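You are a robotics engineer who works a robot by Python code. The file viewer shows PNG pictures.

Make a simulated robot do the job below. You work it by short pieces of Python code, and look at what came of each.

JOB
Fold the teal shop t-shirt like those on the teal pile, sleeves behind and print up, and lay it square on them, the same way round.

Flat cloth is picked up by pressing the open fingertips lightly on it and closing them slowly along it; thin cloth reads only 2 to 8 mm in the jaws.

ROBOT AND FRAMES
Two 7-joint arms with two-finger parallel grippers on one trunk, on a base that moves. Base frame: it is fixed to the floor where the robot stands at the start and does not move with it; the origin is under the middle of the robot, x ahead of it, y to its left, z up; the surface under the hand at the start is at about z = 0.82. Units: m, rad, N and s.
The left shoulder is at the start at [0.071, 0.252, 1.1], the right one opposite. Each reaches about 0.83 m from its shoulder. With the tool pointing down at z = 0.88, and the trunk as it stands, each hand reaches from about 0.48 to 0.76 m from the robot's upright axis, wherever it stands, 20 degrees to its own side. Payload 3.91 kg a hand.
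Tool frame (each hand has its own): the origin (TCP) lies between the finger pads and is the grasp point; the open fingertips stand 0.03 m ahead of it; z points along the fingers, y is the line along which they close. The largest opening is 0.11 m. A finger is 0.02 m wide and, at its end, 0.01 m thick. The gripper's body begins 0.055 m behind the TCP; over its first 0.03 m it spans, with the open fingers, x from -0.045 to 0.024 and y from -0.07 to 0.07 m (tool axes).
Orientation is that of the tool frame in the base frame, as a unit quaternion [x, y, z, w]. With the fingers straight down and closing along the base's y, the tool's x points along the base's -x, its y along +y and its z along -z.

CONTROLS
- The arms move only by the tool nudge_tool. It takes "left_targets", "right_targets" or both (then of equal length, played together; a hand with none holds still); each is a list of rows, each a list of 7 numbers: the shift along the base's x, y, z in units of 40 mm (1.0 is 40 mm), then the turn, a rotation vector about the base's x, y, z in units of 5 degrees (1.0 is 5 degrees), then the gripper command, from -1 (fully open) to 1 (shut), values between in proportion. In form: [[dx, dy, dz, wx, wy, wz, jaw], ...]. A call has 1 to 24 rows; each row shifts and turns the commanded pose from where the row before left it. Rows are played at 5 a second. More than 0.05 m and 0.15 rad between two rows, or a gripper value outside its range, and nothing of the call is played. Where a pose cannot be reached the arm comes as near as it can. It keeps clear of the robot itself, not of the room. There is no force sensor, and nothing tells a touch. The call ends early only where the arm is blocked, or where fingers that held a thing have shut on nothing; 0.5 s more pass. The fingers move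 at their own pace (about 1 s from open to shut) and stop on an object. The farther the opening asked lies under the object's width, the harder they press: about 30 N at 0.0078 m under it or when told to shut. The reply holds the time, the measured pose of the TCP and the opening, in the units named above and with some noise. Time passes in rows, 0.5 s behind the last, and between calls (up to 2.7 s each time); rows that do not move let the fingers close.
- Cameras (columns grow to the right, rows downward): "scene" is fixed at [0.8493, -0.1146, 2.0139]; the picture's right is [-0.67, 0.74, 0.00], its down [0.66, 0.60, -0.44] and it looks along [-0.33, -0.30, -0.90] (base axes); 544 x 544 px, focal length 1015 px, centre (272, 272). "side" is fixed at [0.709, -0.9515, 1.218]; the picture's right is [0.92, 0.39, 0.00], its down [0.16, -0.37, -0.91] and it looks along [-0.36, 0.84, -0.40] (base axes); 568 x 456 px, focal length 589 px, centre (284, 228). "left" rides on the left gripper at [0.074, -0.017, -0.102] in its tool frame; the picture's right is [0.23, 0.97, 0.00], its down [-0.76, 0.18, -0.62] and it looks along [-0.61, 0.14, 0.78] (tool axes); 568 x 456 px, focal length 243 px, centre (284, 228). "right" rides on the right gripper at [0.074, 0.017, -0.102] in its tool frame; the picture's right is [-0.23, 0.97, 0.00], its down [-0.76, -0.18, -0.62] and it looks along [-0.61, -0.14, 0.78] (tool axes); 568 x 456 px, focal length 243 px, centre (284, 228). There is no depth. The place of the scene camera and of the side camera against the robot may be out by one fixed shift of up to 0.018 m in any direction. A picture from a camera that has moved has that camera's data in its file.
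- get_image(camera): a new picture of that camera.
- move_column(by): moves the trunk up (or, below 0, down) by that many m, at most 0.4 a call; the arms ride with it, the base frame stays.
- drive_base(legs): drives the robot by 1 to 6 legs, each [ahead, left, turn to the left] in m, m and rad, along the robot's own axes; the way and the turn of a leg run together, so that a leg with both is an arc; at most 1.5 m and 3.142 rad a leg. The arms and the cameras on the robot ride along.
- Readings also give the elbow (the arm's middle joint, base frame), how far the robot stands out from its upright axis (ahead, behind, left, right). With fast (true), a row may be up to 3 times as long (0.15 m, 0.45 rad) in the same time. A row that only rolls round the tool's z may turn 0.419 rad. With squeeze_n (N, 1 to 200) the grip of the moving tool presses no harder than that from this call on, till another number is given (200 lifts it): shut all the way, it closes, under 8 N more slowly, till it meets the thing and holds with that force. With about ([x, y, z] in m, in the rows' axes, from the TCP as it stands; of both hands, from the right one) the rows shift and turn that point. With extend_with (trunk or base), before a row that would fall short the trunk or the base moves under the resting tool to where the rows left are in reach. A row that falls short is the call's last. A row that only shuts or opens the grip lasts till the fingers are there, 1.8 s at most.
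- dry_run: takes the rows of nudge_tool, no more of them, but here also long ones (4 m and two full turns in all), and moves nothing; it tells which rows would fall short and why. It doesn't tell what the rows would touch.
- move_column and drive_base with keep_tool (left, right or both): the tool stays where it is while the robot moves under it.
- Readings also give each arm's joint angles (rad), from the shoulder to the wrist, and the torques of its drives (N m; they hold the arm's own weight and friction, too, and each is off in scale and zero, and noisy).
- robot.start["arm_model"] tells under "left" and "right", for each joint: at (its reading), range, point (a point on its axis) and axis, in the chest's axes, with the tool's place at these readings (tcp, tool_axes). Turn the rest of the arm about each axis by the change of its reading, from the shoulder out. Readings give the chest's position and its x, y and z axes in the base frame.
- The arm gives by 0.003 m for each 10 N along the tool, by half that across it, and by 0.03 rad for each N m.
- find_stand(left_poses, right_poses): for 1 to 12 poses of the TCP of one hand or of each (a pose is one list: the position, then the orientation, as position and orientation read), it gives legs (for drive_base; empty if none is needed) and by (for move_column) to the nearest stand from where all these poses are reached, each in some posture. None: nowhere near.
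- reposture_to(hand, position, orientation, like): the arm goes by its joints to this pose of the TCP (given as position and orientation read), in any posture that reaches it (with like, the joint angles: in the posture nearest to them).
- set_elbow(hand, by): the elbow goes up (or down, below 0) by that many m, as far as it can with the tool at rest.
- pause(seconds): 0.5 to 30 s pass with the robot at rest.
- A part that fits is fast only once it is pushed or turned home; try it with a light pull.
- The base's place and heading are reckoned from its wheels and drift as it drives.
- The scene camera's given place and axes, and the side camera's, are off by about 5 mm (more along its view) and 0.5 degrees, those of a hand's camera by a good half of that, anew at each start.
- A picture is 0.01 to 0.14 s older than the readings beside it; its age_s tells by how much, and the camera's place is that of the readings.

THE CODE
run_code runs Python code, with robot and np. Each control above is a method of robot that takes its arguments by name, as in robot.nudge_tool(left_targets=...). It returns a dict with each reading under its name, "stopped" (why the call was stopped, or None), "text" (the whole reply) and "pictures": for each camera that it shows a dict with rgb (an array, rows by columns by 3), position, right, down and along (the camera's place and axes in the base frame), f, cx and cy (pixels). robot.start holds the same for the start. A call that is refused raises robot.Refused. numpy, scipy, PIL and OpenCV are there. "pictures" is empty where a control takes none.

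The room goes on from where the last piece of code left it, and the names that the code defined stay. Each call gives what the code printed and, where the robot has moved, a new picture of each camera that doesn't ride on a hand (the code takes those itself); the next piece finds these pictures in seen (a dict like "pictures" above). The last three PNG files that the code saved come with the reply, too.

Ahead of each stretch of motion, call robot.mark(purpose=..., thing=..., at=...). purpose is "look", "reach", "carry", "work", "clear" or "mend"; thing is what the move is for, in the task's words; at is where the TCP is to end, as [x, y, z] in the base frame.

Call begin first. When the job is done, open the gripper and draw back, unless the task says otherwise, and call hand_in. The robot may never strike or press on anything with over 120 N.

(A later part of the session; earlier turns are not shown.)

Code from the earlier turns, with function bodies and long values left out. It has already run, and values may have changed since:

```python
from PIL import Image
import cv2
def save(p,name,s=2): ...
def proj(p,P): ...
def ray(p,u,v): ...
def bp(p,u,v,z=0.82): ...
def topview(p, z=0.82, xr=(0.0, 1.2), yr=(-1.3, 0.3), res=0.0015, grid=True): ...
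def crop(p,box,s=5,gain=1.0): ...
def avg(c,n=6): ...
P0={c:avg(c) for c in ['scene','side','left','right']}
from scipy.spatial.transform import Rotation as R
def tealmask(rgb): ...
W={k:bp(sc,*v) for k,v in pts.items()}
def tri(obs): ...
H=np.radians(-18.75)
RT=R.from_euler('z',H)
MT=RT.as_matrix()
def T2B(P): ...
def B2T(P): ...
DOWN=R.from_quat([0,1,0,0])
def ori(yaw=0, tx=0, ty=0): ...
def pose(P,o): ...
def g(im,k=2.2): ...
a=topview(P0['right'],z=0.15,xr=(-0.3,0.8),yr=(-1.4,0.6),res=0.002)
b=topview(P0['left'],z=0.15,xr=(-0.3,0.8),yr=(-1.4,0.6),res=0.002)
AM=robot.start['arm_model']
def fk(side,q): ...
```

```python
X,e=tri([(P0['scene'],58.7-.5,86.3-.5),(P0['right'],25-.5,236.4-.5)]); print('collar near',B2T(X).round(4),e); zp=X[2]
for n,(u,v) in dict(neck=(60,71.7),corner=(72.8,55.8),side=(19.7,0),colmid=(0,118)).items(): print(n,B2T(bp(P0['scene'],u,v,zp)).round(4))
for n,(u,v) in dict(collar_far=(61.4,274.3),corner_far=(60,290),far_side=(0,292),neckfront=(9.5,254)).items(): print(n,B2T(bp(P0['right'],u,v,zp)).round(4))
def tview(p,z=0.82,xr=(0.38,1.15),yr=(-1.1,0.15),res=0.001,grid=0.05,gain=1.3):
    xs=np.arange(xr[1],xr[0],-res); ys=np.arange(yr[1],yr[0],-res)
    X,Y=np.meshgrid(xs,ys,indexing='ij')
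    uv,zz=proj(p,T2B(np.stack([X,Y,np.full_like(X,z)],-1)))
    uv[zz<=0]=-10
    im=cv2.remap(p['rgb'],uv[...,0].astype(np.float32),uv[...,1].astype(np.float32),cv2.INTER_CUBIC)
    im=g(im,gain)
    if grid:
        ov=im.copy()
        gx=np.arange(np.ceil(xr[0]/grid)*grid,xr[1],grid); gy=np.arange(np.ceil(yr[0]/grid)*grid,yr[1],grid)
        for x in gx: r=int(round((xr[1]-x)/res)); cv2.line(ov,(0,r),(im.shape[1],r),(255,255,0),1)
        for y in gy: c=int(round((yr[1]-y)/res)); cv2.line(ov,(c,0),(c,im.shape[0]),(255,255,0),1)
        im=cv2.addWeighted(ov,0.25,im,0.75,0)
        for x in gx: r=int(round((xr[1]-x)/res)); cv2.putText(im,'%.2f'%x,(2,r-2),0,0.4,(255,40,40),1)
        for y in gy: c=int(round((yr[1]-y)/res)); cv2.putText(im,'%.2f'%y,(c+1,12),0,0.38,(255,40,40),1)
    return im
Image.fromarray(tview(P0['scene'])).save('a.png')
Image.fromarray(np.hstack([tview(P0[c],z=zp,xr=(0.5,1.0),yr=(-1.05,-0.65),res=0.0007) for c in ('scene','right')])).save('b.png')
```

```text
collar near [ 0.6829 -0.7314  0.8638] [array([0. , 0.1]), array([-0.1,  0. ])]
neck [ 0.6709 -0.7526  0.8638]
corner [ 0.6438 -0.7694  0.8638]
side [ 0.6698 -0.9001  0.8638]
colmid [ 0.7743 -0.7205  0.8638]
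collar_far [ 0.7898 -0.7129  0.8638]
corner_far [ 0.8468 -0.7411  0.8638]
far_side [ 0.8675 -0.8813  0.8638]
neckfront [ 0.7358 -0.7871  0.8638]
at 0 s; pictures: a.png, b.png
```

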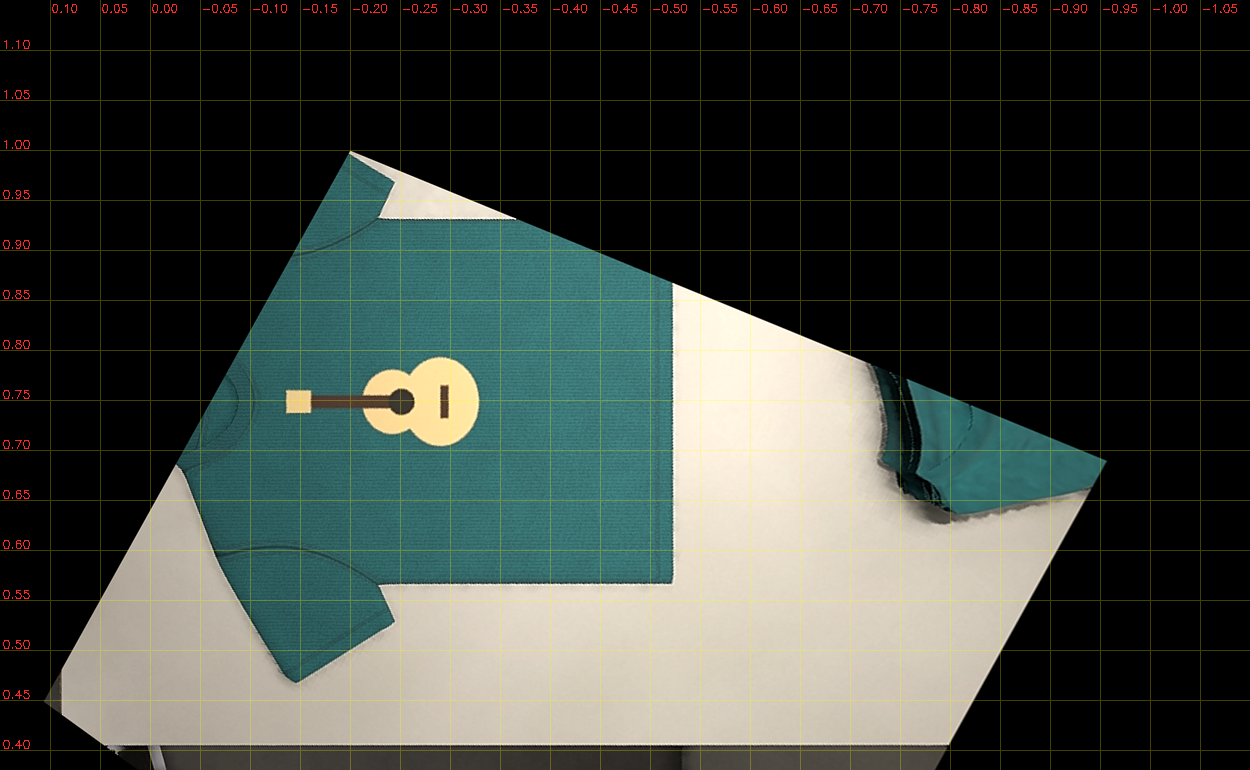

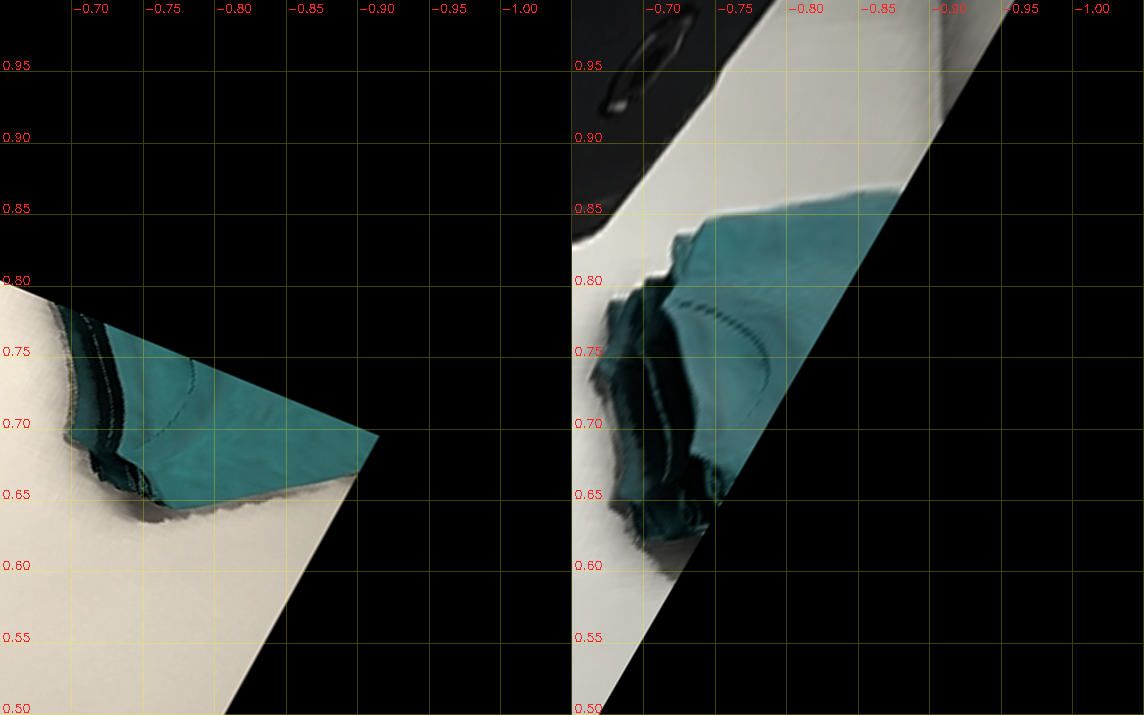

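```python
S=dict(robot.start)
def upd(r):
    global S
    for k,v in r.items():
        if k not in('pictures','text'): S[k]=v
    return r
def show(r=None):
    if r is not None: print('stopped:',r.get('stopped'))
    for s in('left','right'):
        o=RT.inv()*R.from_quat(S[s+'_orientation'])*DOWN.inv()
        print(s,'T',B2T(S[s+'_position']).round(4),'rotvec',np.degrees(o.as_rotvec()).round(1),'gap',S[s+'_finger_gap'],'elbow',B2T(S[s+'_elbow']).round(3),'\n   q',S[s+'_joint angles'],'tau',S[s+'_joint torques'])
    x,y,h=S['robot x, y, heading']; print('robot T',B2T([x,y,0])[:2].round(4),np.degrees(h-H).round(2),'out',S['stands out'],'chest',B2T(S['chest position']).round(3),'t',S['t'])
def leg_to(X,Y,hd):
    x,y,h=S['robot x, y, heading']; P=T2B([X,Y,0])[:2]-[x,y]; th=np.radians(hd)+H-h
    c,s=np.cos(h),np.sin(h); d=np.array([c*P[0]+s*P[1],-s*P[0]+c*P[1]])
    V=np.eye(2) if abs(th)<1e-6 else np.array([[np.sin(th),-(1-np.cos(th))],[1-np.cos(th),np.sin(th)]])/th
    a=np.linalg.solve(V,d); return [float(a[0]),float(a[1]),float(th)]
leg=leg_to(0.19,-0.29,0); print(leg)
robot.mark(purpose='reach',thing='teal shop t-shirt',at=T2B([0.50,-0.68,1.11]).tolist())
r=upd(robot.drive_base(legs=[leg])); show(r); print(r['text'][:300])
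P1={c:avg(c,3) for c in ['scene','left','right']}
save(P1['left'],'a.png',1.6); save(P1['right'],'b.png',1.6)
```

```text
[0.1420655182115057, -0.3196795829299795, -0.3302492347489368]
stopped: None
left T [ 0.6137 -0.3476  1.082 ] rotvec [-0.2  0.1 -0.1] gap 0.11 elbow [ 0.57  -0.046  1.22 ] 
   q [2.449, 0.059, -1.461, 1.534, -1.213, 1.702, -1.627] tau [15.95, 2.65, 7.5, -1.79, -0.09, 0.01, 0.02]
right T [ 0.4961 -0.6775  1.1117] rotvec [0.3 0.1 0.2] gap 0.11 elbow [ 0.239 -0.841  1.246] 
   q [0.864, 2.007, 0.141, 2.217, -0.93, 1.691, -2.503] tau [4.92, 10.92, 5.7, -4.02, 0.01, -0.06, 0.09]
robot T [ 0.1865 -0.2868] -0.1 out [0.48, 0.3, 0.32, 0.63] chest [ 0.241 -0.288  1.11 ] t 3.5
t: 3.5
left_position: [0.4694, -0.5264, 1.082]
left_orientation: [0.164, 0.986, -0.002, -0.001]
left_finger_gap: 0.11
left_joint angles: [2.449, 0.059, -1.461, 1.534, -1.213, 1.702, -1.627]
left_joint torques: [15.95, 2.65, 7.5, -1.79, -0.09, 0.01, 0.02]
left_elbow: [0.525, -0.227, 1.22]
right_posit
at 4 s; pictures: scene, side, a.png, b.png
```

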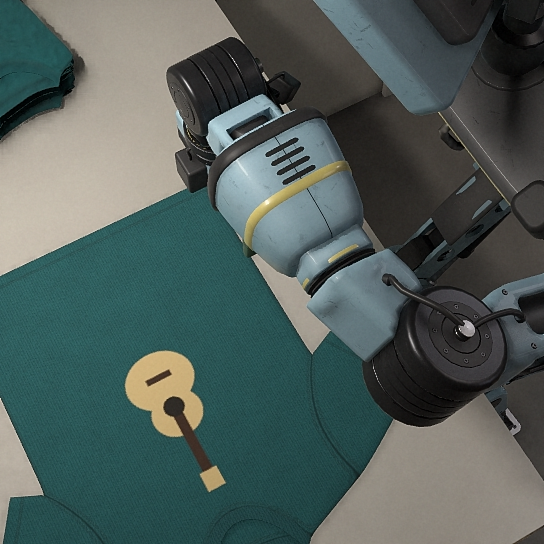

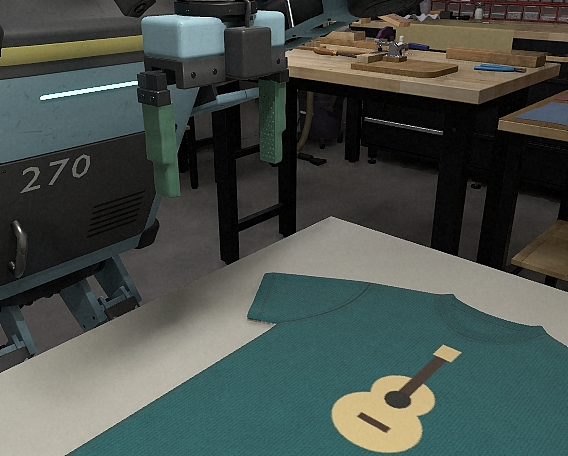

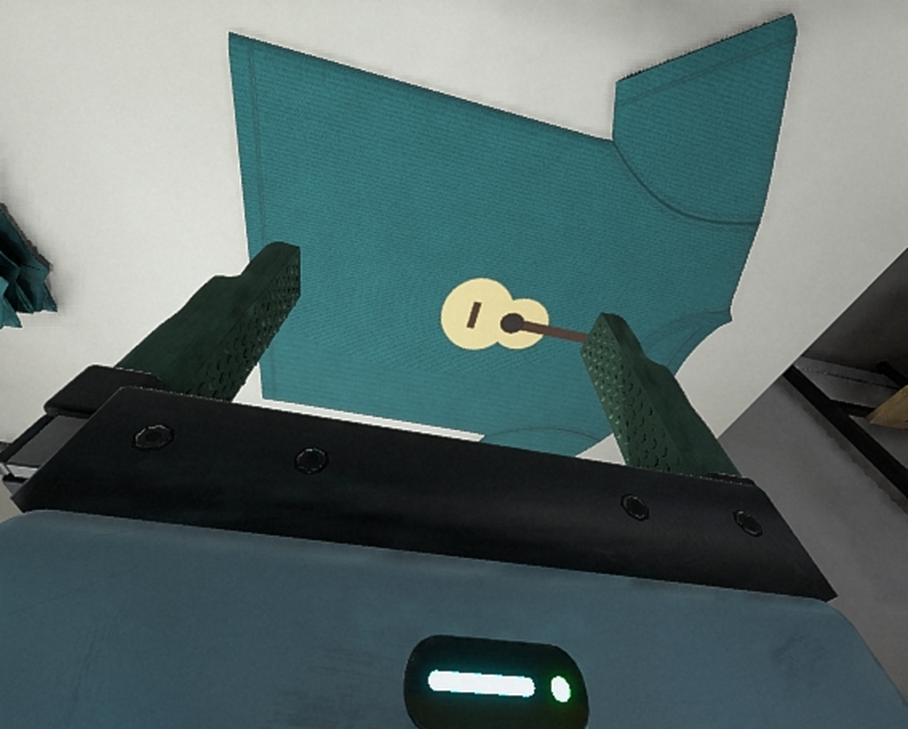

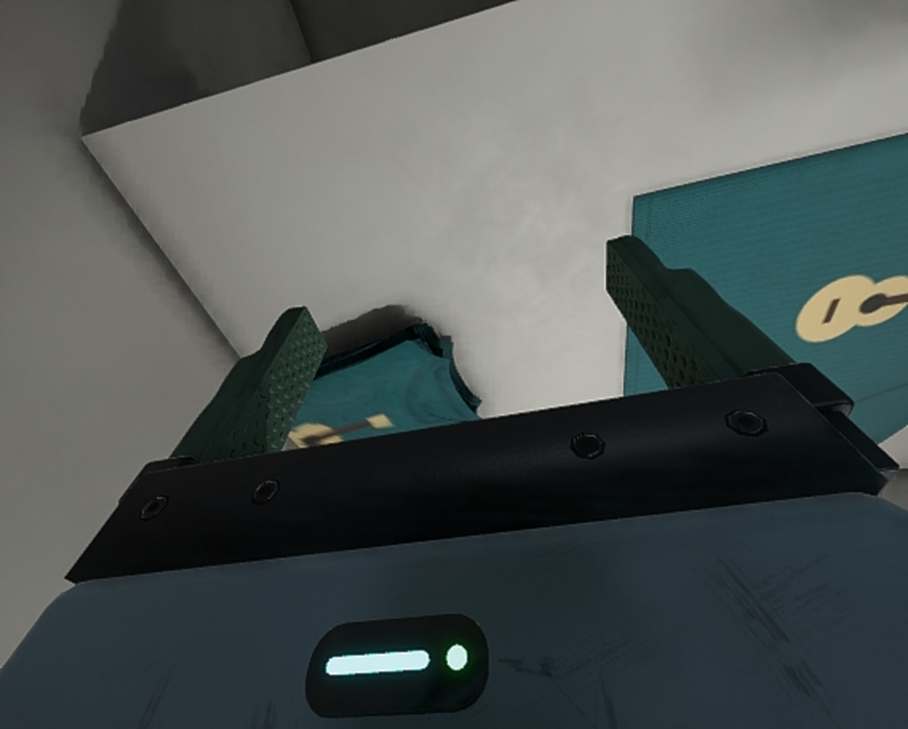

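```python
Image.fromarray(tview(P1['left'])).save('a.png')
Image.fromarray(tview(P1['right'],xr=(0.3,1.0))).save('b.png')
Image.fromarray(tview(P1['right'],z=zp,xr=(0.5,1.0),yr=(-1.05,-0.65),res=0.0006,gain=1.8)).save('c.png')
```

```text
at 4 s; pictures: a.png, b.png, c.png
```

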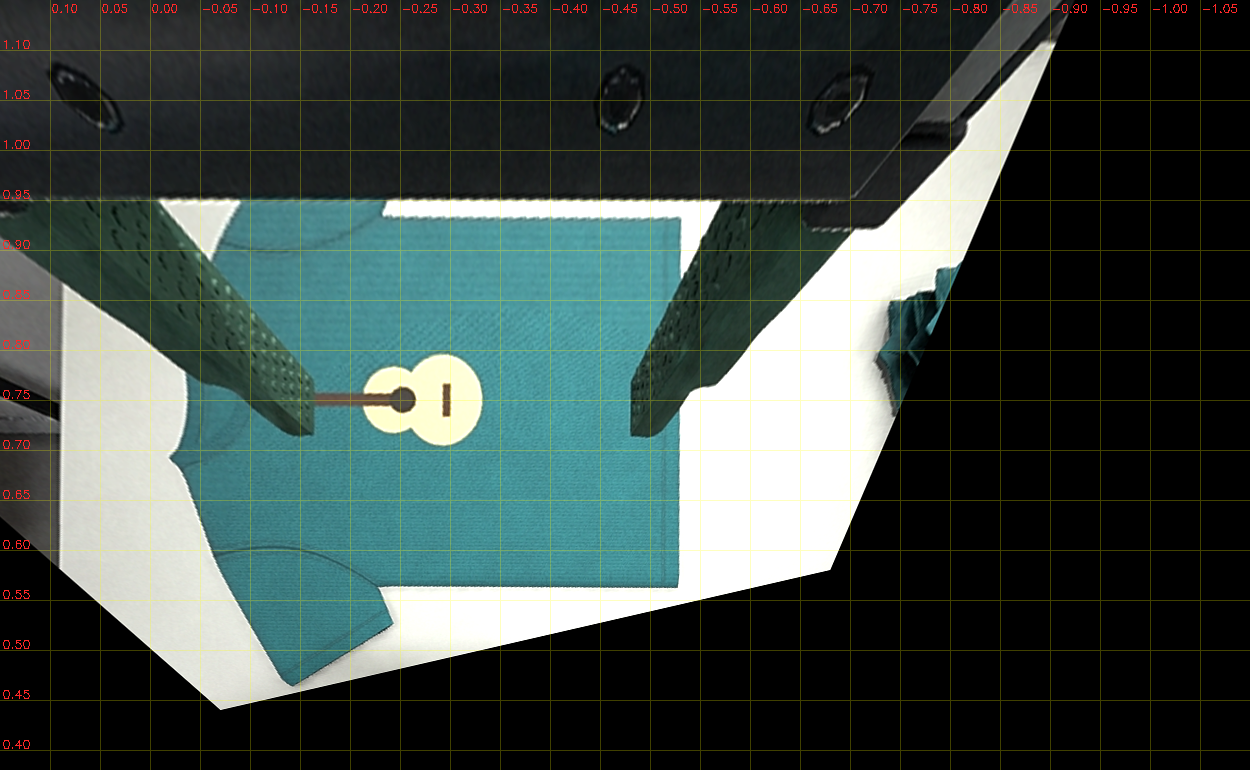

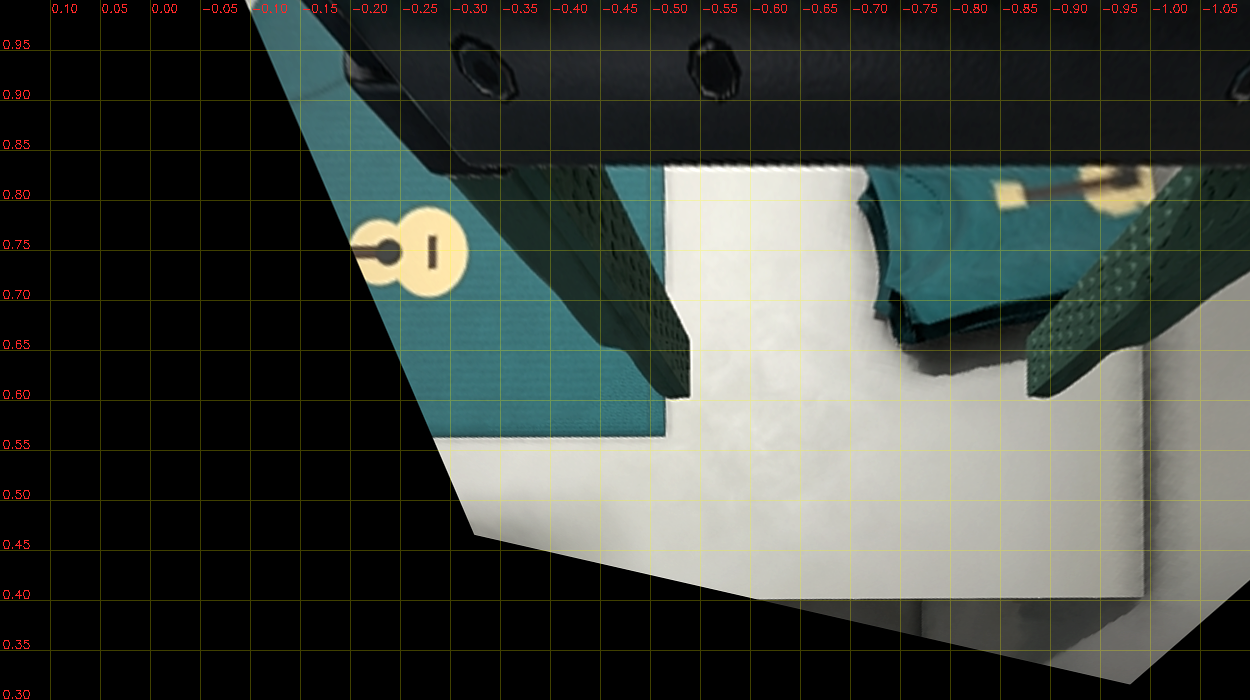

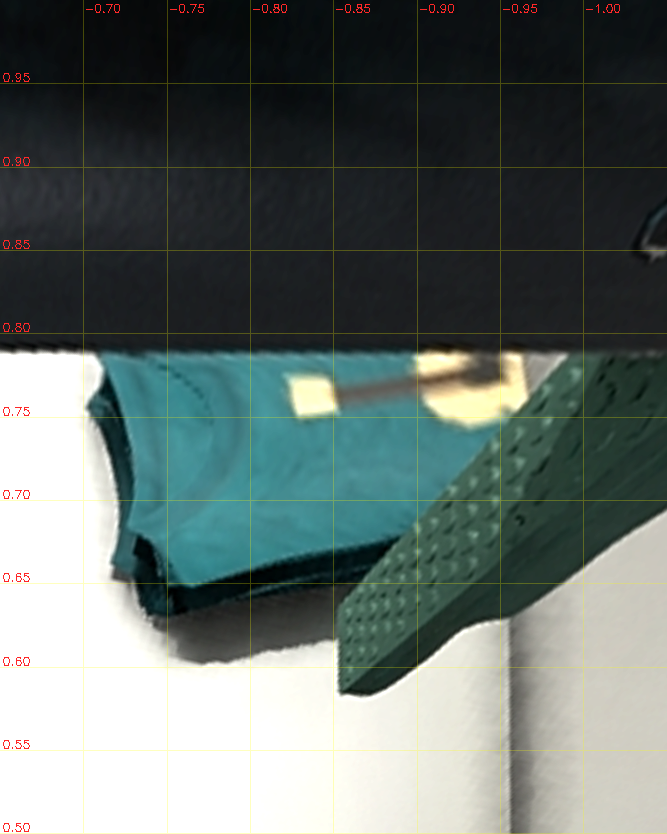

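```python
from scipy.spatial.transform import Slerp
from scipy.interpolate import CubicSpline, PchipInterpolator
CMD={}
def sync(sides=('left','right'),gap=None):
    for s in sides:
        gp=CMD[s][2] if s in CMD else 0.11
        CMD[s]=(B2T(S[s+'_position']),R.from_quat(S[s+'_orientation']),gp)
sync()
def ease(n,kind='both'):
    t=np.arange(1,n+1)/n
    if kind=='both': return 0.35*t+0.65*(0.5-0.5*np.cos(np.pi*t))
    if kind=='in': return 0.35*t+0.65*(1-np.cos(np.pi*t/2))
    if kind=='out': return 0.35*t+0.65*np.sin(np.pi*t/2)
    return t
def path(side,wps,n,kind='both',start=None,knots=None):
    """wps: list of (pos, rot or None, gap or None); smooth path through them"""
    p0,o0,g0=start or CMD[side]
    Ps=[np.array(p0,float)];Os=[o0];Gs=[g0]
    for w in wps:
        Ps.append(np.array(w[0],float) if w[0] is not None else Ps[-1]); Os.append(w[1] if len(w)>1 and w[1] is not None else Os[-1]); Gs.append(w[2] if len(w)>2 and w[2] is not None else Gs[-1])
    Ps=np.array(Ps)
    if knots is None:
        d=[max(np.linalg.norm(Ps[i+1]-Ps[i]),0.2*(Os[i+1]*Os[i].inv()).magnitude(),1e-4) for i in range(len(Ps)-1)]
        k=np.r_[0,np.cumsum(d)]; k/=k[-1]
    else: k=np.array(knots,float)
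    s=np.clip(ease(n,kind),0,1)
    pos=PchipInterpolator(k,Ps)(s); rot=Slerp(k,R.concatenate(Os))(s); gp=np.interp(s,k,Gs)
    return [(pos[i],rot[i],float(gp[i])) for i in range(n)]
def torows(side,seq,start=None):
    p,o,_=start or CMD[side]; rows=[]
    for P,O,G in seq:
        d=T2B(np.array(P)-p)/0.04; w=np.degrees((O*o.inv()).as_rotvec())/5
        rows.append([float(x) for x in list(d)+list(w)+[np.clip(1-2*G/0.11,-1,1)]]); p,o=np.array(P),O
    return rows
def dry(L=None,Rr=None):
    kw={}
    if L: kw['left_targets']=torows('left',L)
    if Rr: kw['right_targets']=torows('right',Rr)
    for k,v in kw.items():
        v=np.array(v); print(k,len(v),'max step',(np.linalg.norm(v[:,:3],axis=1).max()*0.04).round(3),'max turn',np.radians(np.linalg.norm(v[:,3:6],axis=1).max()*5).round(3))
    r=robot.dry_run(**kw); print(r['text']); return r
def play(L=None,Rr=None,quiet=False,**kw):
    if L: kw['left_targets']=torows('left',L)
    if Rr: kw['right_targets']=torows('right',Rr)
    r=upd(robot.nudge_tool(**kw))
    if L: CMD['left']=L[-1]
    if Rr: CMD['right']=Rr[-1]
    if not quiet:
        show(r)
        for s in('left','right'): print(s,'err mm',((B2T(S[s+'_position'])-CMD[s][0])*1000).round(1),'deg',np.degrees((R.from_quat(S[s+'_orientation'])*CMD[s][1].inv()).as_rotvec()).round(1))
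    return r
XC=0.749
OL,OR=ori(90),ori(-90)
L=path('left',[([0.64,-0.14,0.99],ori(65),0.07),([0.649,-0.07,0.89],OL,0.05)],16)
Rr=path('right',[([0.62,-0.56,1.0],ori(-65),0.07),([0.649,-0.5,0.89],OR,0.05)],16)
r=dry(L,Rr)
# whole fold cycle, coarse
L2=[([0.649,-0.07,0.89],OL,0.05),([0.649,-0.07,0.85],OL,0.05),([0.80,-0.07,1.03],OL,0.05),([0.649,-0.07,0.86],OL,0.05),([0.85,-0.07,0.85],OL,0.05),([0.70,-0.07,1.03],OL,0.05),([0.86,-0.07,0.86],OL,0.05)]
R2=[(np.array(p)+[0,-0.43,0],OR,g_) for p,o,g_ in L2]
r=dry(L2,R2)
```

```text
left_targets 16 max step 0.029 max turn 0.149
right_targets 16 max step 0.027 max turn 0.152
every row is in reach
left_targets 7 max step 0.339 max turn 1.573
right_targets 7 max step 0.323 max turn 1.575
right hand would fall short: row 3, 5, 6, 7 (row 3: joint 2 at its end (1 is at the shoulder); short by 0.026 m and 0.0 rad; another posture of the arm reaches the last pose; with extend_with the robot looks for a place from which the rows are in reach)
at 4 s; pictures: scene, side
```

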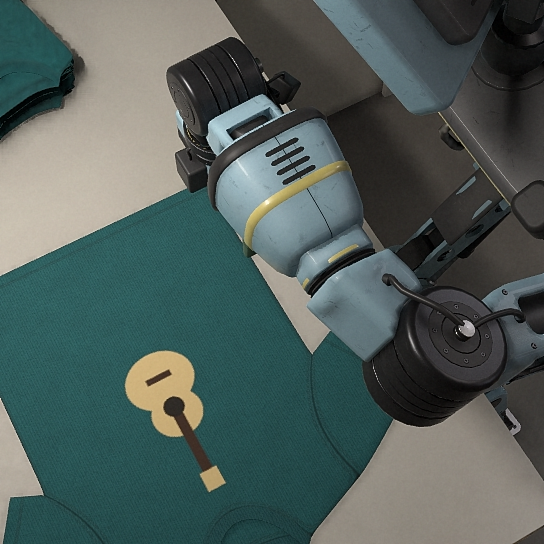

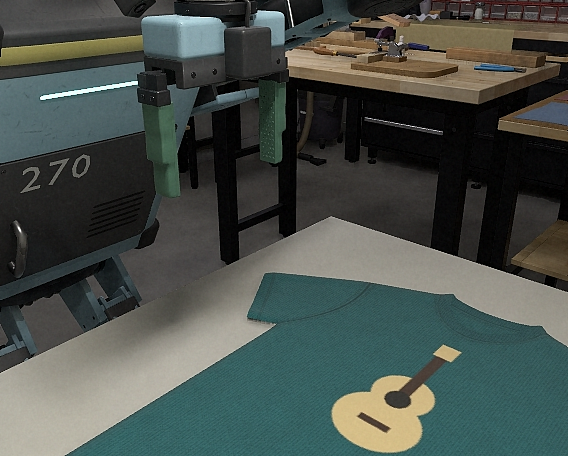

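```python
from scipy.optimize import least_squares
def chest(): 
    C=np.array(S['chest axes']).T; return MT.T@C, B2T(S['chest position'])
def chest_at(X,Y,hd):
    C0=np.array(robot.start['chest axes']).T; Rz=R.from_euler('z',np.radians(hd)).as_matrix()
    return Rz@C0, np.array([X,Y,0])+Rz@np.array([0.055,0,1.11])
def fkT(side,q,ch=None):
    C,c=ch or chest(); p,Ro,pts=fk(side,q); return C@p+c, C@Ro, [C@x+c for x in pts]
def ik(side,P,O,q0,ch=None,ez=None,w=0.01):
    rg=np.array(AM[side]['range']); Ot=MT.T@O.as_matrix()
    def f(q):
        p,Ro,pts=fkT(side,q,ch)
        e=list((p-P)*10)+list(R.from_matrix(Ro@Ot.T).as_rotvec()*2)+list((q-q0)*w)
        if ez is not None: e.append((pts[3][2]-ez)*1.0)
        return e
    r=least_squares(f,np.clip(q0,rg[:,0]+.03,rg[:,1]-.03),bounds=(rg[:,0]+.02,rg[:,1]-.02))
    p,Ro,pts=fkT(side,r.x,ch)
    return r.x,np.linalg.norm(p-P),R.from_matrix(Ro@Ot.T).magnitude(),pts
qR=np.array(S['right_joint angles'])
for ez in (1.05,1.1,1.15,1.2):
  for P in ([0.649,-0.5,0.90],):
    q,e,a,pts=ik('right',np.array(P),OR,np.array([2.2,0.7,-1.4,1.6,-1.2,1.7,-1.0]),ez=ez)
    print(ez,q.round(2),round(e,4),round(a,3),pts[3].round(3))
    for t in (0.2,0.4,0.6,0.8):
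        p,Ro,pts=fkT('right',qR+(q-qR)*t); print('   ',p.round(2),Ro[:,2].round(2),'elbow',pts[3].round(2),'wrist',pts[5].round(2))
```

```text
1.05 [ 1.85  0.84 -1.31  2.02 -1.68  1.71 -0.41] 0.0 0.0 [ 0.499 -0.767  1.05 ]
    [ 0.52 -0.7   1.06] [ 0.02  0.14 -0.99] elbow [ 0.25 -0.87  1.17] wrist [ 0.52 -0.73  1.25]
    [ 0.55 -0.68  1.  ] [-0.    0.23 -0.97] elbow [ 0.3  -0.87  1.1 ] wrist [ 0.56 -0.73  1.19]
    [ 0.59 -0.63  0.95] [-0.04  0.25 -0.97] elbow [ 0.36 -0.86  1.05] wrist [ 0.6  -0.68  1.14]
    [ 0.63 -0.57  0.92] [-0.06  0.17 -0.98] elbow [ 0.43 -0.82  1.04] wrist [ 0.64 -0.6   1.11]
1.1 [ 2.09  0.85 -1.61  2.02 -1.58  1.54 -0.4 ] 0.0 0.0 [ 0.501 -0.771  1.1  ]
    [ 0.52 -0.7   1.06] [ 0.03  0.18 -0.98] elbow [ 0.25 -0.87  1.17] wrist [ 0.52 -0.73  1.24]
    [ 0.56 -0.67  1.  ] [ 0.01  0.3  -0.96] elbow [ 0.29 -0.87  1.1 ] wrist [ 0.56 -0.73  1.18]
    [ 0.6  -0.62  0.95] [-0.04  0.31 -0.95] elbow [ 0.36 -0.86  1.07] wrist [ 0.6  -0.67  1.13]
    [ 0.63 -0.55  0.92] [-0.06  0.21 -0.98] elbow [ 0.44 -0.82  1.07] wrist [ 0.64 -0.59  1.11]
1.15 [ 2.33  0.82 -1.9   2.02 -1.49  1.37 -0.41] 0.0 0.0 [ 0.502 -0.765  1.15 ]
    [ 0.52 -0.69  1.05] [ 0.04  0.23 -0.97] elbow [ 0.25 -0.87  1.16] wrist [ 0.52 -0.73  1.24]
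    [ 0.56 -0.66  1.  ] [ 0.02  0.37 -0.93] elbow [ 0.3  -0.87  1.1 ] wrist [ 0.56 -0.73  1.17]
    [ 0.6  -0.59  0.95] [-0.04  0.39 -0.92] elbow [ 0.37 -0.85  1.07] wrist [ 0.61 -0.66  1.13]
    [ 0.63 -0.52  0.92] [-0.07  0.26 -0.96] elbow [ 0.45 -0.82  1.09] wrist [ 0.64 -0.57  1.11]
1.2 [ 2.54  0.75 -2.17  2.02 -1.38  1.19 -0.43] 0.0 0.0 [ 0.501 -0.748  1.199]
    [ 0.53 -0.68  1.05] [ 0.05  0.28 -0.96] elbow [ 0.25 -0.87  1.16] wrist [ 0.52 -0.74  1.23]
    [ 0.57 -0.63  0.99] [ 0.02  0.45 -0.89] elbow [ 0.31 -0.87  1.1 ] wrist [ 0.57 -0.72  1.16]
    [ 0.6  -0.55  0.95] [-0.06  0.46 -0.88] elbow [ 0.39 -0.85  1.08] wrist [ 0.62 -0.64  1.12]
    [ 0.62 -0.49  0.92] [-0.09  0.3  -0.95] elbow [ 0.46 -0.8   1.12] wrist [ 0.64 -0.55  1.1 ]
at 4 s; pictures: none, as the robot has not moved
```

```python
L=path('left',[([0.64,-0.14,1.0],ori(62),0.07),([0.649,-0.07,0.91],OL,0.05)],18)
robot.mark(purpose='reach',thing='teal shop t-shirt, near shoulder',at=T2B([0.649,-0.07,0.91]).tolist())
r=play(L,None,quiet=True); print(r['stopped'])
robot.mark(purpose='reach',thing='teal shop t-shirt, near hem',at=T2B([0.649,-0.5,0.91]).tolist())
r=upd(robot.reposture_to(hand='right',position=T2B([0.649,-0.5,0.91]).tolist(),orientation=OR.as_quat().tolist(),like=[2.0,0.85,-1.5,2.02,-1.6,1.6,-0.4]))
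CMD['right']=(np.array([0.649,-0.5,0.91]),OR,0.11)
show(r)
P2={c:avg(c,3) for c in ['left','right']}
save(P2['left'],'a.png',1.8); save(P2['right'],'b.png',1.8)
```

```text
None
stopped: None
left T [ 0.649  -0.0713  0.9099] rotvec [-0.1 -0.1 89.9] gap 0.051 elbow [0.496 0.194 1.14 ] 
   q [2.285, 0.85, -1.81, 2.019, -1.496, 1.433, -0.426] tau [15.27, -0.85, 7.94, -0.21, 0.03, 0.06, -0.06]
right T [ 0.6491 -0.5005  0.9099] rotvec [  0.3   0.  -90.2] gap 0.11 elbow [ 0.501 -0.771  1.079] 
   q [1.99, 0.85, -1.449, 2.021, -1.611, 1.639, -0.4] tau [16.12, 1.02, 7.95, 0.49, 0.13, -0.1, 0.06]
robot T [ 0.1866 -0.2872] -0.1 out [0.53, 0.3, 0.55, 0.55] chest [ 0.242 -0.289  1.11 ] t 11.1
at 11 s; pictures: scene, side, a.png, b.png
```

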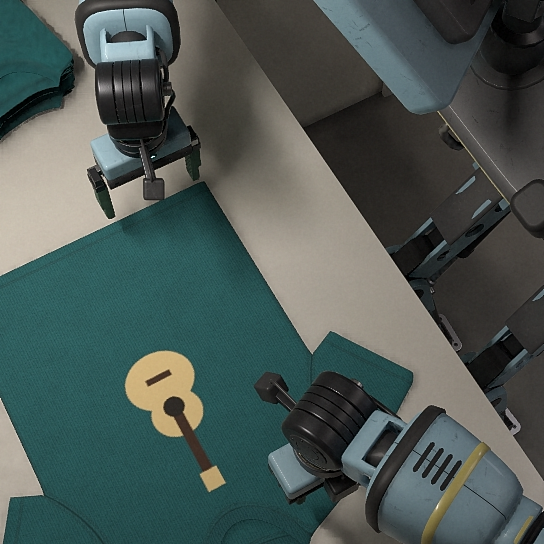

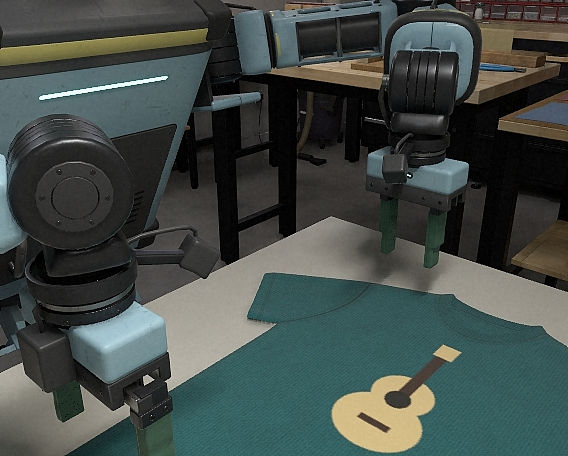

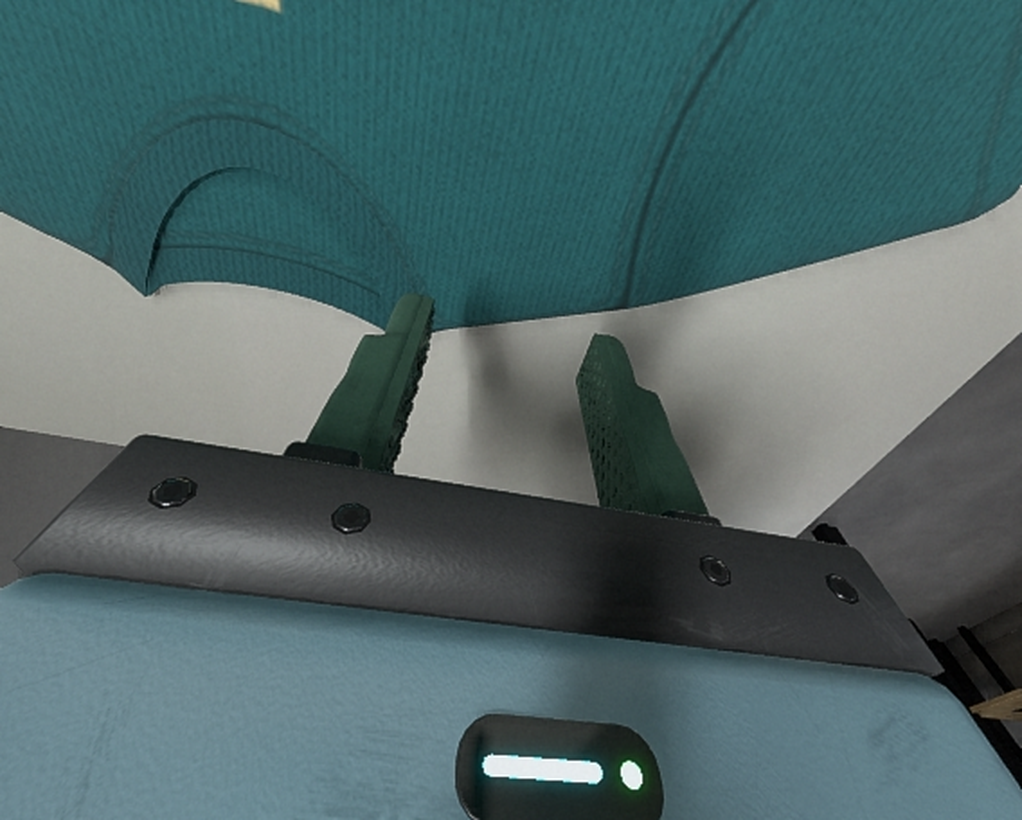

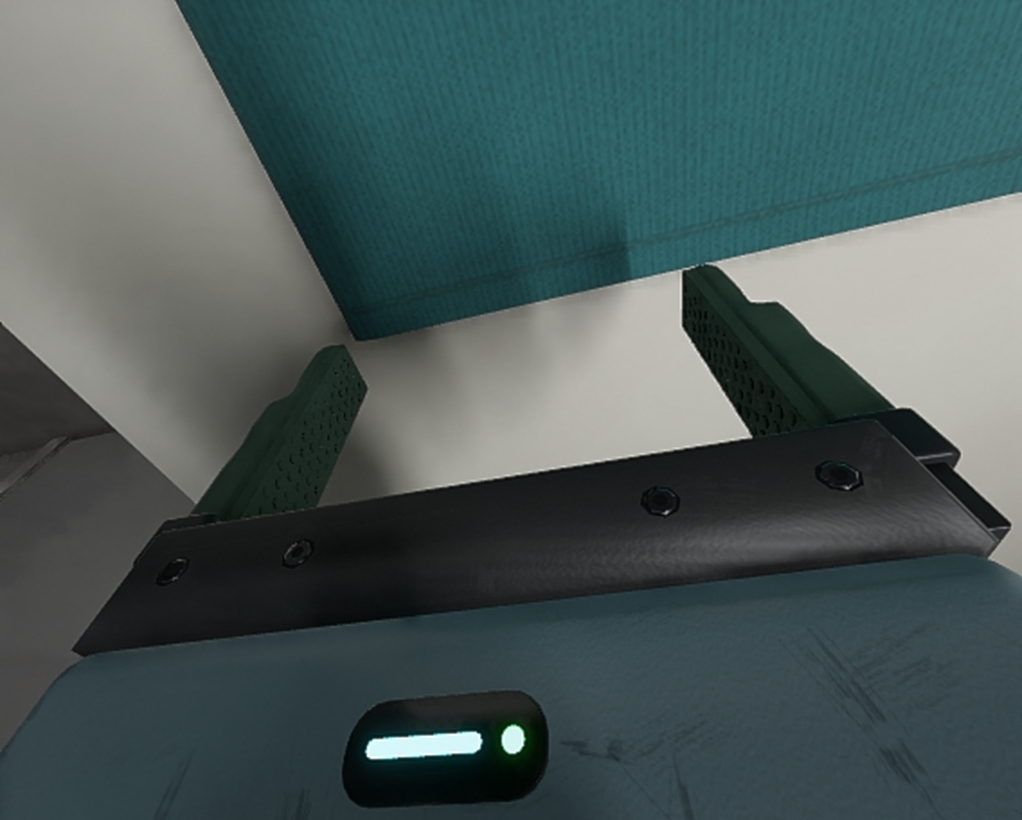

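```python
def mark_pts(im,pts,xr,yr,res,col=(255,0,0)):
    for X,Y in pts: cv2.drawMarker(im,(int(round((yr[1]-Y)/res)),int(round((xr[1]-X)/res))),col,cv2.MARKER_CROSS,12,1)
    return im
a=tview(P2['left'],z=0.825,xr=(0.45,0.9),yr=(-0.2,0.05),res=0.0005); b=tview(P2['right'],z=0.825,xr=(0.45,0.9),yr=(-0.6,-0.35),res=0.0005)
Image.fromarray(np.hstack([a,b])).save('a.png')
# same-hand triangulation
k=1/1.8;k2=1/1.6
print('hem corner R',[ (B2T(x[0]).round(4),x[1]) for x in [tri([(P2['right'],356*k-.5,340*k-.5),(P1['right'],635*k2-.5,197*k2-.5),(P0['right'],270*.5-.5,357*.5-.5)]),tri([(P2['right'],356*k-.5,340*k-.5),(P1['right'],635*k2-.5,197*k2-.5)])]])
x=tri([(P2['left'],627*k-.5,307*k-.5),(P1['left'],760*k2-.5,222*k2-.5)]); print('shoulder L',B2T(x[0]).round(4),x[1])
x=tri([(P2['left'],146*k-.5,296*k-.5),(P0['side'],230+1246/4-.5,250+305/4-.5)]); print('far collar',B2T(x[0]).round(4),x[1])
crop(P2['left'],(30,30,260,200),5,1.6).save('b.png')
```

```text
hem corner R [(array([ 0.5646, -0.5158,  0.8206]), [array([-1.1,  3.2]), array([-1. ,  0.5]), array([2.4, 0.3])]), (array([ 0.5654, -0.5138,  0.8181]), [array([-0.5, -0.2]), array([-0.3,  0.3])])]
shoulder L [ 0.5932 -0.0693  0.8244] [array([0.5, 1.4]), array([-1.1,  0.2])]
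far collar [ 0.8088 -0.0269  0.8274] [array([-0.8,  0.7]), array([-0.5,  0.4])]
at 11 s; pictures: a.png, b.png
```

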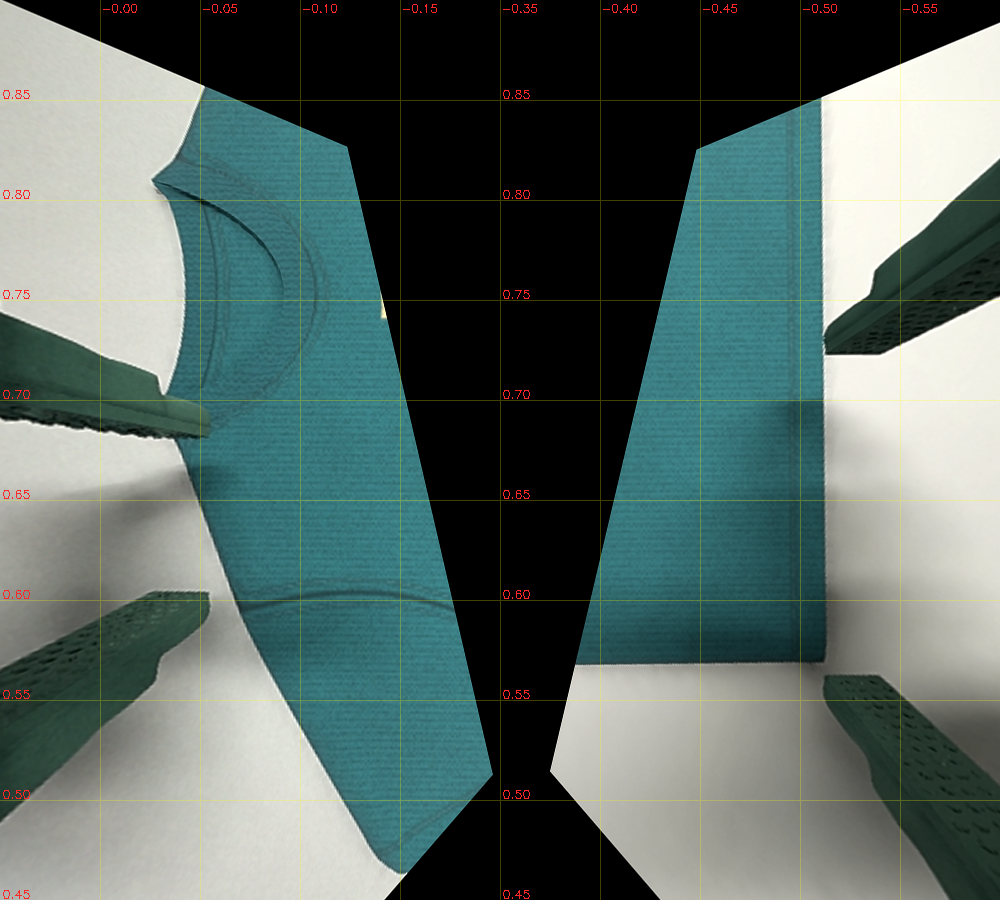

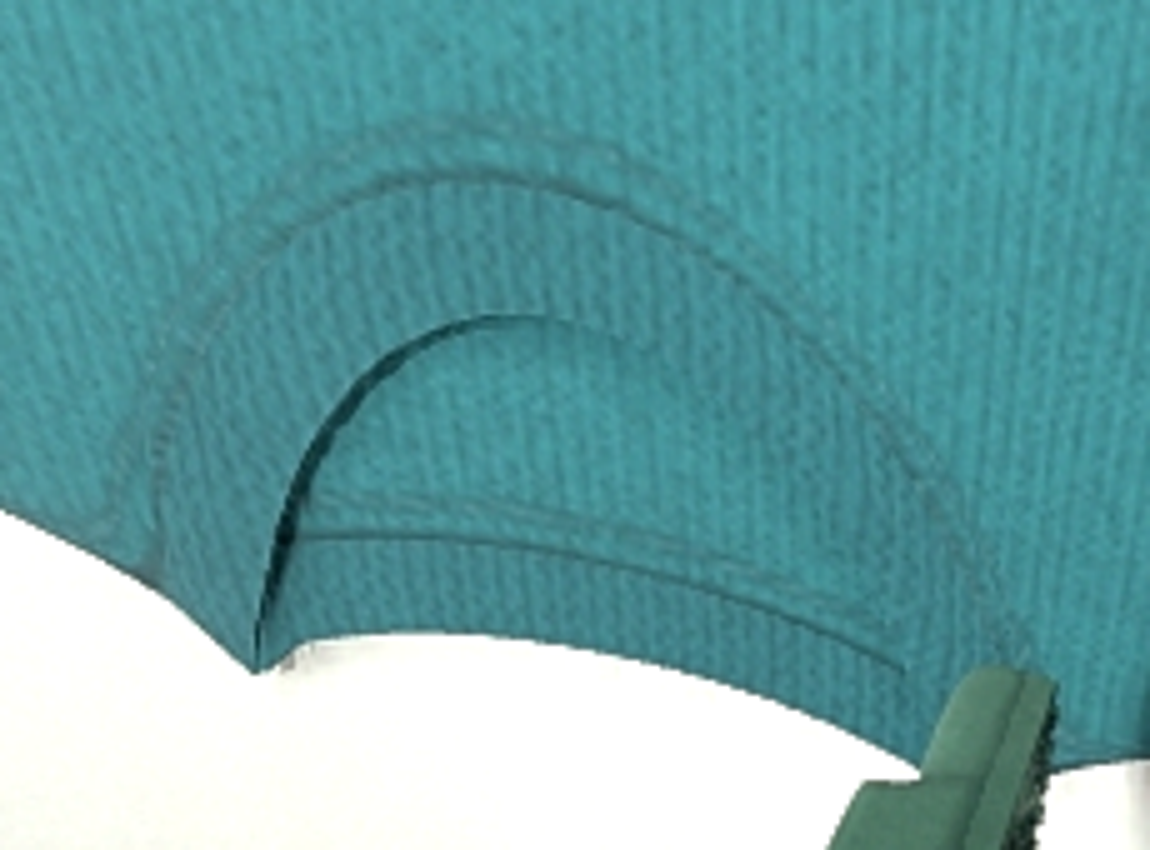

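```python
def jac(side,q):
    q=np.array(q,float); p0,R0,_=fkT(side,q); J=np.zeros((6,7))
    for i in range(7):
        d=q.copy(); d[i]+=1e-4; p,Ro,_=fkT(side,d); J[:3,i]=(p-p0)/1e-4; J[3:,i]=R.from_matrix(Ro@R0.T).as_rotvec()/1e-4
    return J
def readavg(n=6):
    rs=[robot.get_image(camera='side') for i in range(n)]
    out={}
    for s in('left','right'):
        if s+'_joint torques' in rs[0]:
            out[s]=(np.mean([r[s+'_joint torques'] for r in rs],0),B2T(np.mean([r[s+'_position'] for r in rs],0)),np.mean([r[s+'_finger_gap'] for r in rs]))
    return out
def fz(side,t,t0):
    J=jac(side,S[side+'_joint angles']); return float(-(J[2]@(np.array(t)-t0))/(J[2]@J[2]))
PL=np.array([0.651,-0.075,0.]);PR=np.array([0.649,-0.497,0.]); Z=np.array([0,0,1.])
robot.mark(purpose='reach',thing='teal shop t-shirt, near fold line',at=T2B(PR+Z*0.851).tolist())
L=path('left',[(PL+Z*0.88,OL,0.05),(PL+Z*0.860,OL,0.05)],7,'out'); Rr=path('right',[(PR+Z*0.88,OR,0.05),(PR+Z*0.860,OR,0.05)],7,'out')
r=play(L,Rr); A0=readavg(); print(A0)
r=play([(PL+Z*0.856,OL,0.05),(PL+Z*0.852,OL,0.05)],[(PR+Z*0.856,OR,0.05),(PR+Z*0.852,OR,0.05)]); A1=readavg()
if A0:
  for s in A0: print(s,'Fz',round(fz(s,A1[s][0],A0[s][0]),1),A1[s][1].round(4),(A1[s][0]-A0[s][0]).round(2))
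def hands(s=1.6,gain=1.3):
    global PH
    PH={c:avg(c,2) for c in ['left','right']}
    im=np.hstack([g(PH['left']['rgb'][:340],gain),g(PH['right']['rgb'][:340],gain)]); save(im,'hands.png',s)
hands()
```

```text
stopped: None
left T [ 0.6514 -0.0758  0.8599] rotvec [ 0.   0.  89.9] gap 0.051 elbow [0.505 0.188 1.116] 
   q [2.185, 0.824, -1.847, 1.995, -1.597, 1.358, -0.408] tau [15.43, -0.49, 7.71, 0.42, 0.07, 0.04, -0.01]
right T [ 0.6495 -0.497   0.8599] rotvec [  0.2   0.2 -90.2] gap 0.05 elbow [ 0.5   -0.768  1.056] 
   q [1.897, 0.84, -1.491, 2.005, -1.712, 1.562, -0.403] tau [15.11, 0.53, 7.58, 0.95, -0.03, -0.13, 0.1]
robot T [ 0.1866 -0.2872] -0.1 out [0.52, 0.3, 0.55, 0.55] chest [ 0.242 -0.289  1.11 ] t 12.9
left err mm [ 0.4 -0.8 -0.1] deg [ 0.   0.  -0.1]
right err mm [ 0.5  0.  -0.1] deg [ 0.2 -0.1 -0.2]
{}
stopped: None
left T [ 0.6514 -0.0766  0.8539] rotvec [-0.4 -0.1 89.9] gap 0.0494 elbow [0.506 0.187 1.112] 
   q [2.171, 0.822, -1.848, 1.993, -1.613, 1.344, -0.405] tau [12.87, -0.36, 6.4, 0.35, -0.06, -0.04, -0.05]
right T [ 0.6494 -0.4972  0.8544] rotvec [  0.3   0.  -90.2] gap 0.05 elbow [ 0.5   -0.768  1.053] 
   q [1.887, 0.838, -1.496, 2.002, -1.726, 1.553, -0.405] tau [13.63, 0.7, 6.12, 0.65, -0.05, -0.12, 0.08]
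robot T [ 0.1866 -0.2872] -0.1 out [0.52, 0.3, 0.55, 0.55] chest [ 0.241 -0.289  1.11 ] t 14.0
left err mm [ 0.4 -1.6  1.9] deg [-0.3 -0.2 -0.1]
right err mm [ 0.4 -0.2  2.4] deg [ 0.1 -0.2 -0.2]
at 14 s; pictures: scene, side, hands.png
```

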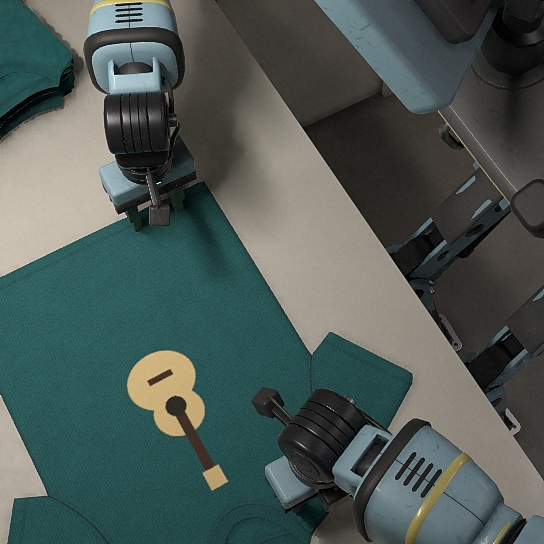

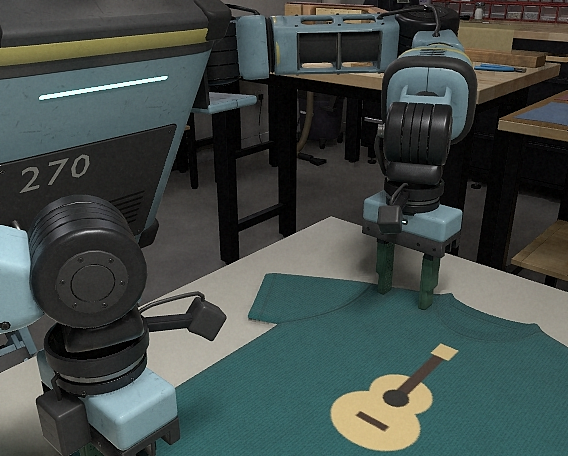

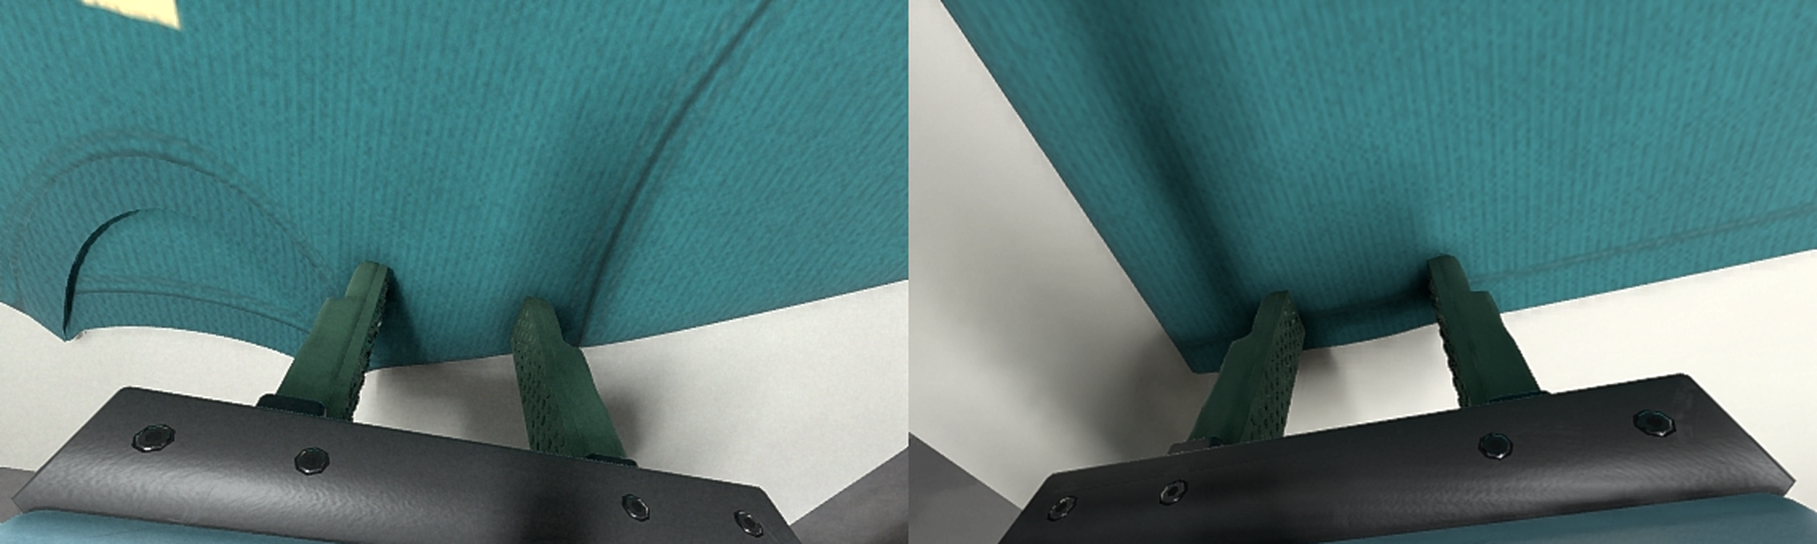

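```python
a=tview(PH['left'],z=0.825,xr=(0.5,0.85),yr=(-0.2,0.0),res=0.0005); b=tview(PH['right'],z=0.823,xr=(0.5,0.85),yr=(-0.56,-0.36),res=0.0005)
Image.fromarray(np.hstack([a,b])).save('a.png')
robot.mark(purpose='work',thing='teal shop t-shirt, pinch the near fold line',at=T2B(PR+Z*0.852).tolist())
gs=[0.045,0.04,0.035,0.03,0.025,0.02,0.015,0.008,0.0,0.0]
r=play([(PL+Z*0.852,OL,x) for x in gs],[(PR+Z*0.852,OR,x) for x in gs])
hands()
```

```text
stopped: None
left T [ 0.651  -0.0768  0.854 ] rotvec [-0.4 -0.2 90. ] gap 0.004 elbow [0.506 0.187 1.112] 
   q [2.171, 0.822, -1.847, 1.997, -1.616, 1.347, -0.4] tau [12.85, -0.22, 5.27, -0.14, 0.03, 0.16, 0.05]
right T [ 0.6492 -0.4971  0.8547] rotvec [  0.3  -0.1 -90. ] gap 0.0042 elbow [ 0.5   -0.768  1.053] 
   q [1.887, 0.838, -1.494, 2.004, -1.728, 1.557, -0.407] tau [13.55, 2.13, 6.13, 0.81, -0.04, 0.08, 0.14]
robot T [ 0.1866 -0.2872] -0.1 out [0.52, 0.3, 0.55, 0.55] chest [ 0.241 -0.289  1.11 ] t 18.0
left err mm [ 0.  -1.8  2. ] deg [-0.2 -0.3  0. ]
right err mm [ 0.2 -0.1  2.7] deg [ 0.  -0.3  0. ]
at 18 s; pictures: scene, side, a.png, hands.png
```

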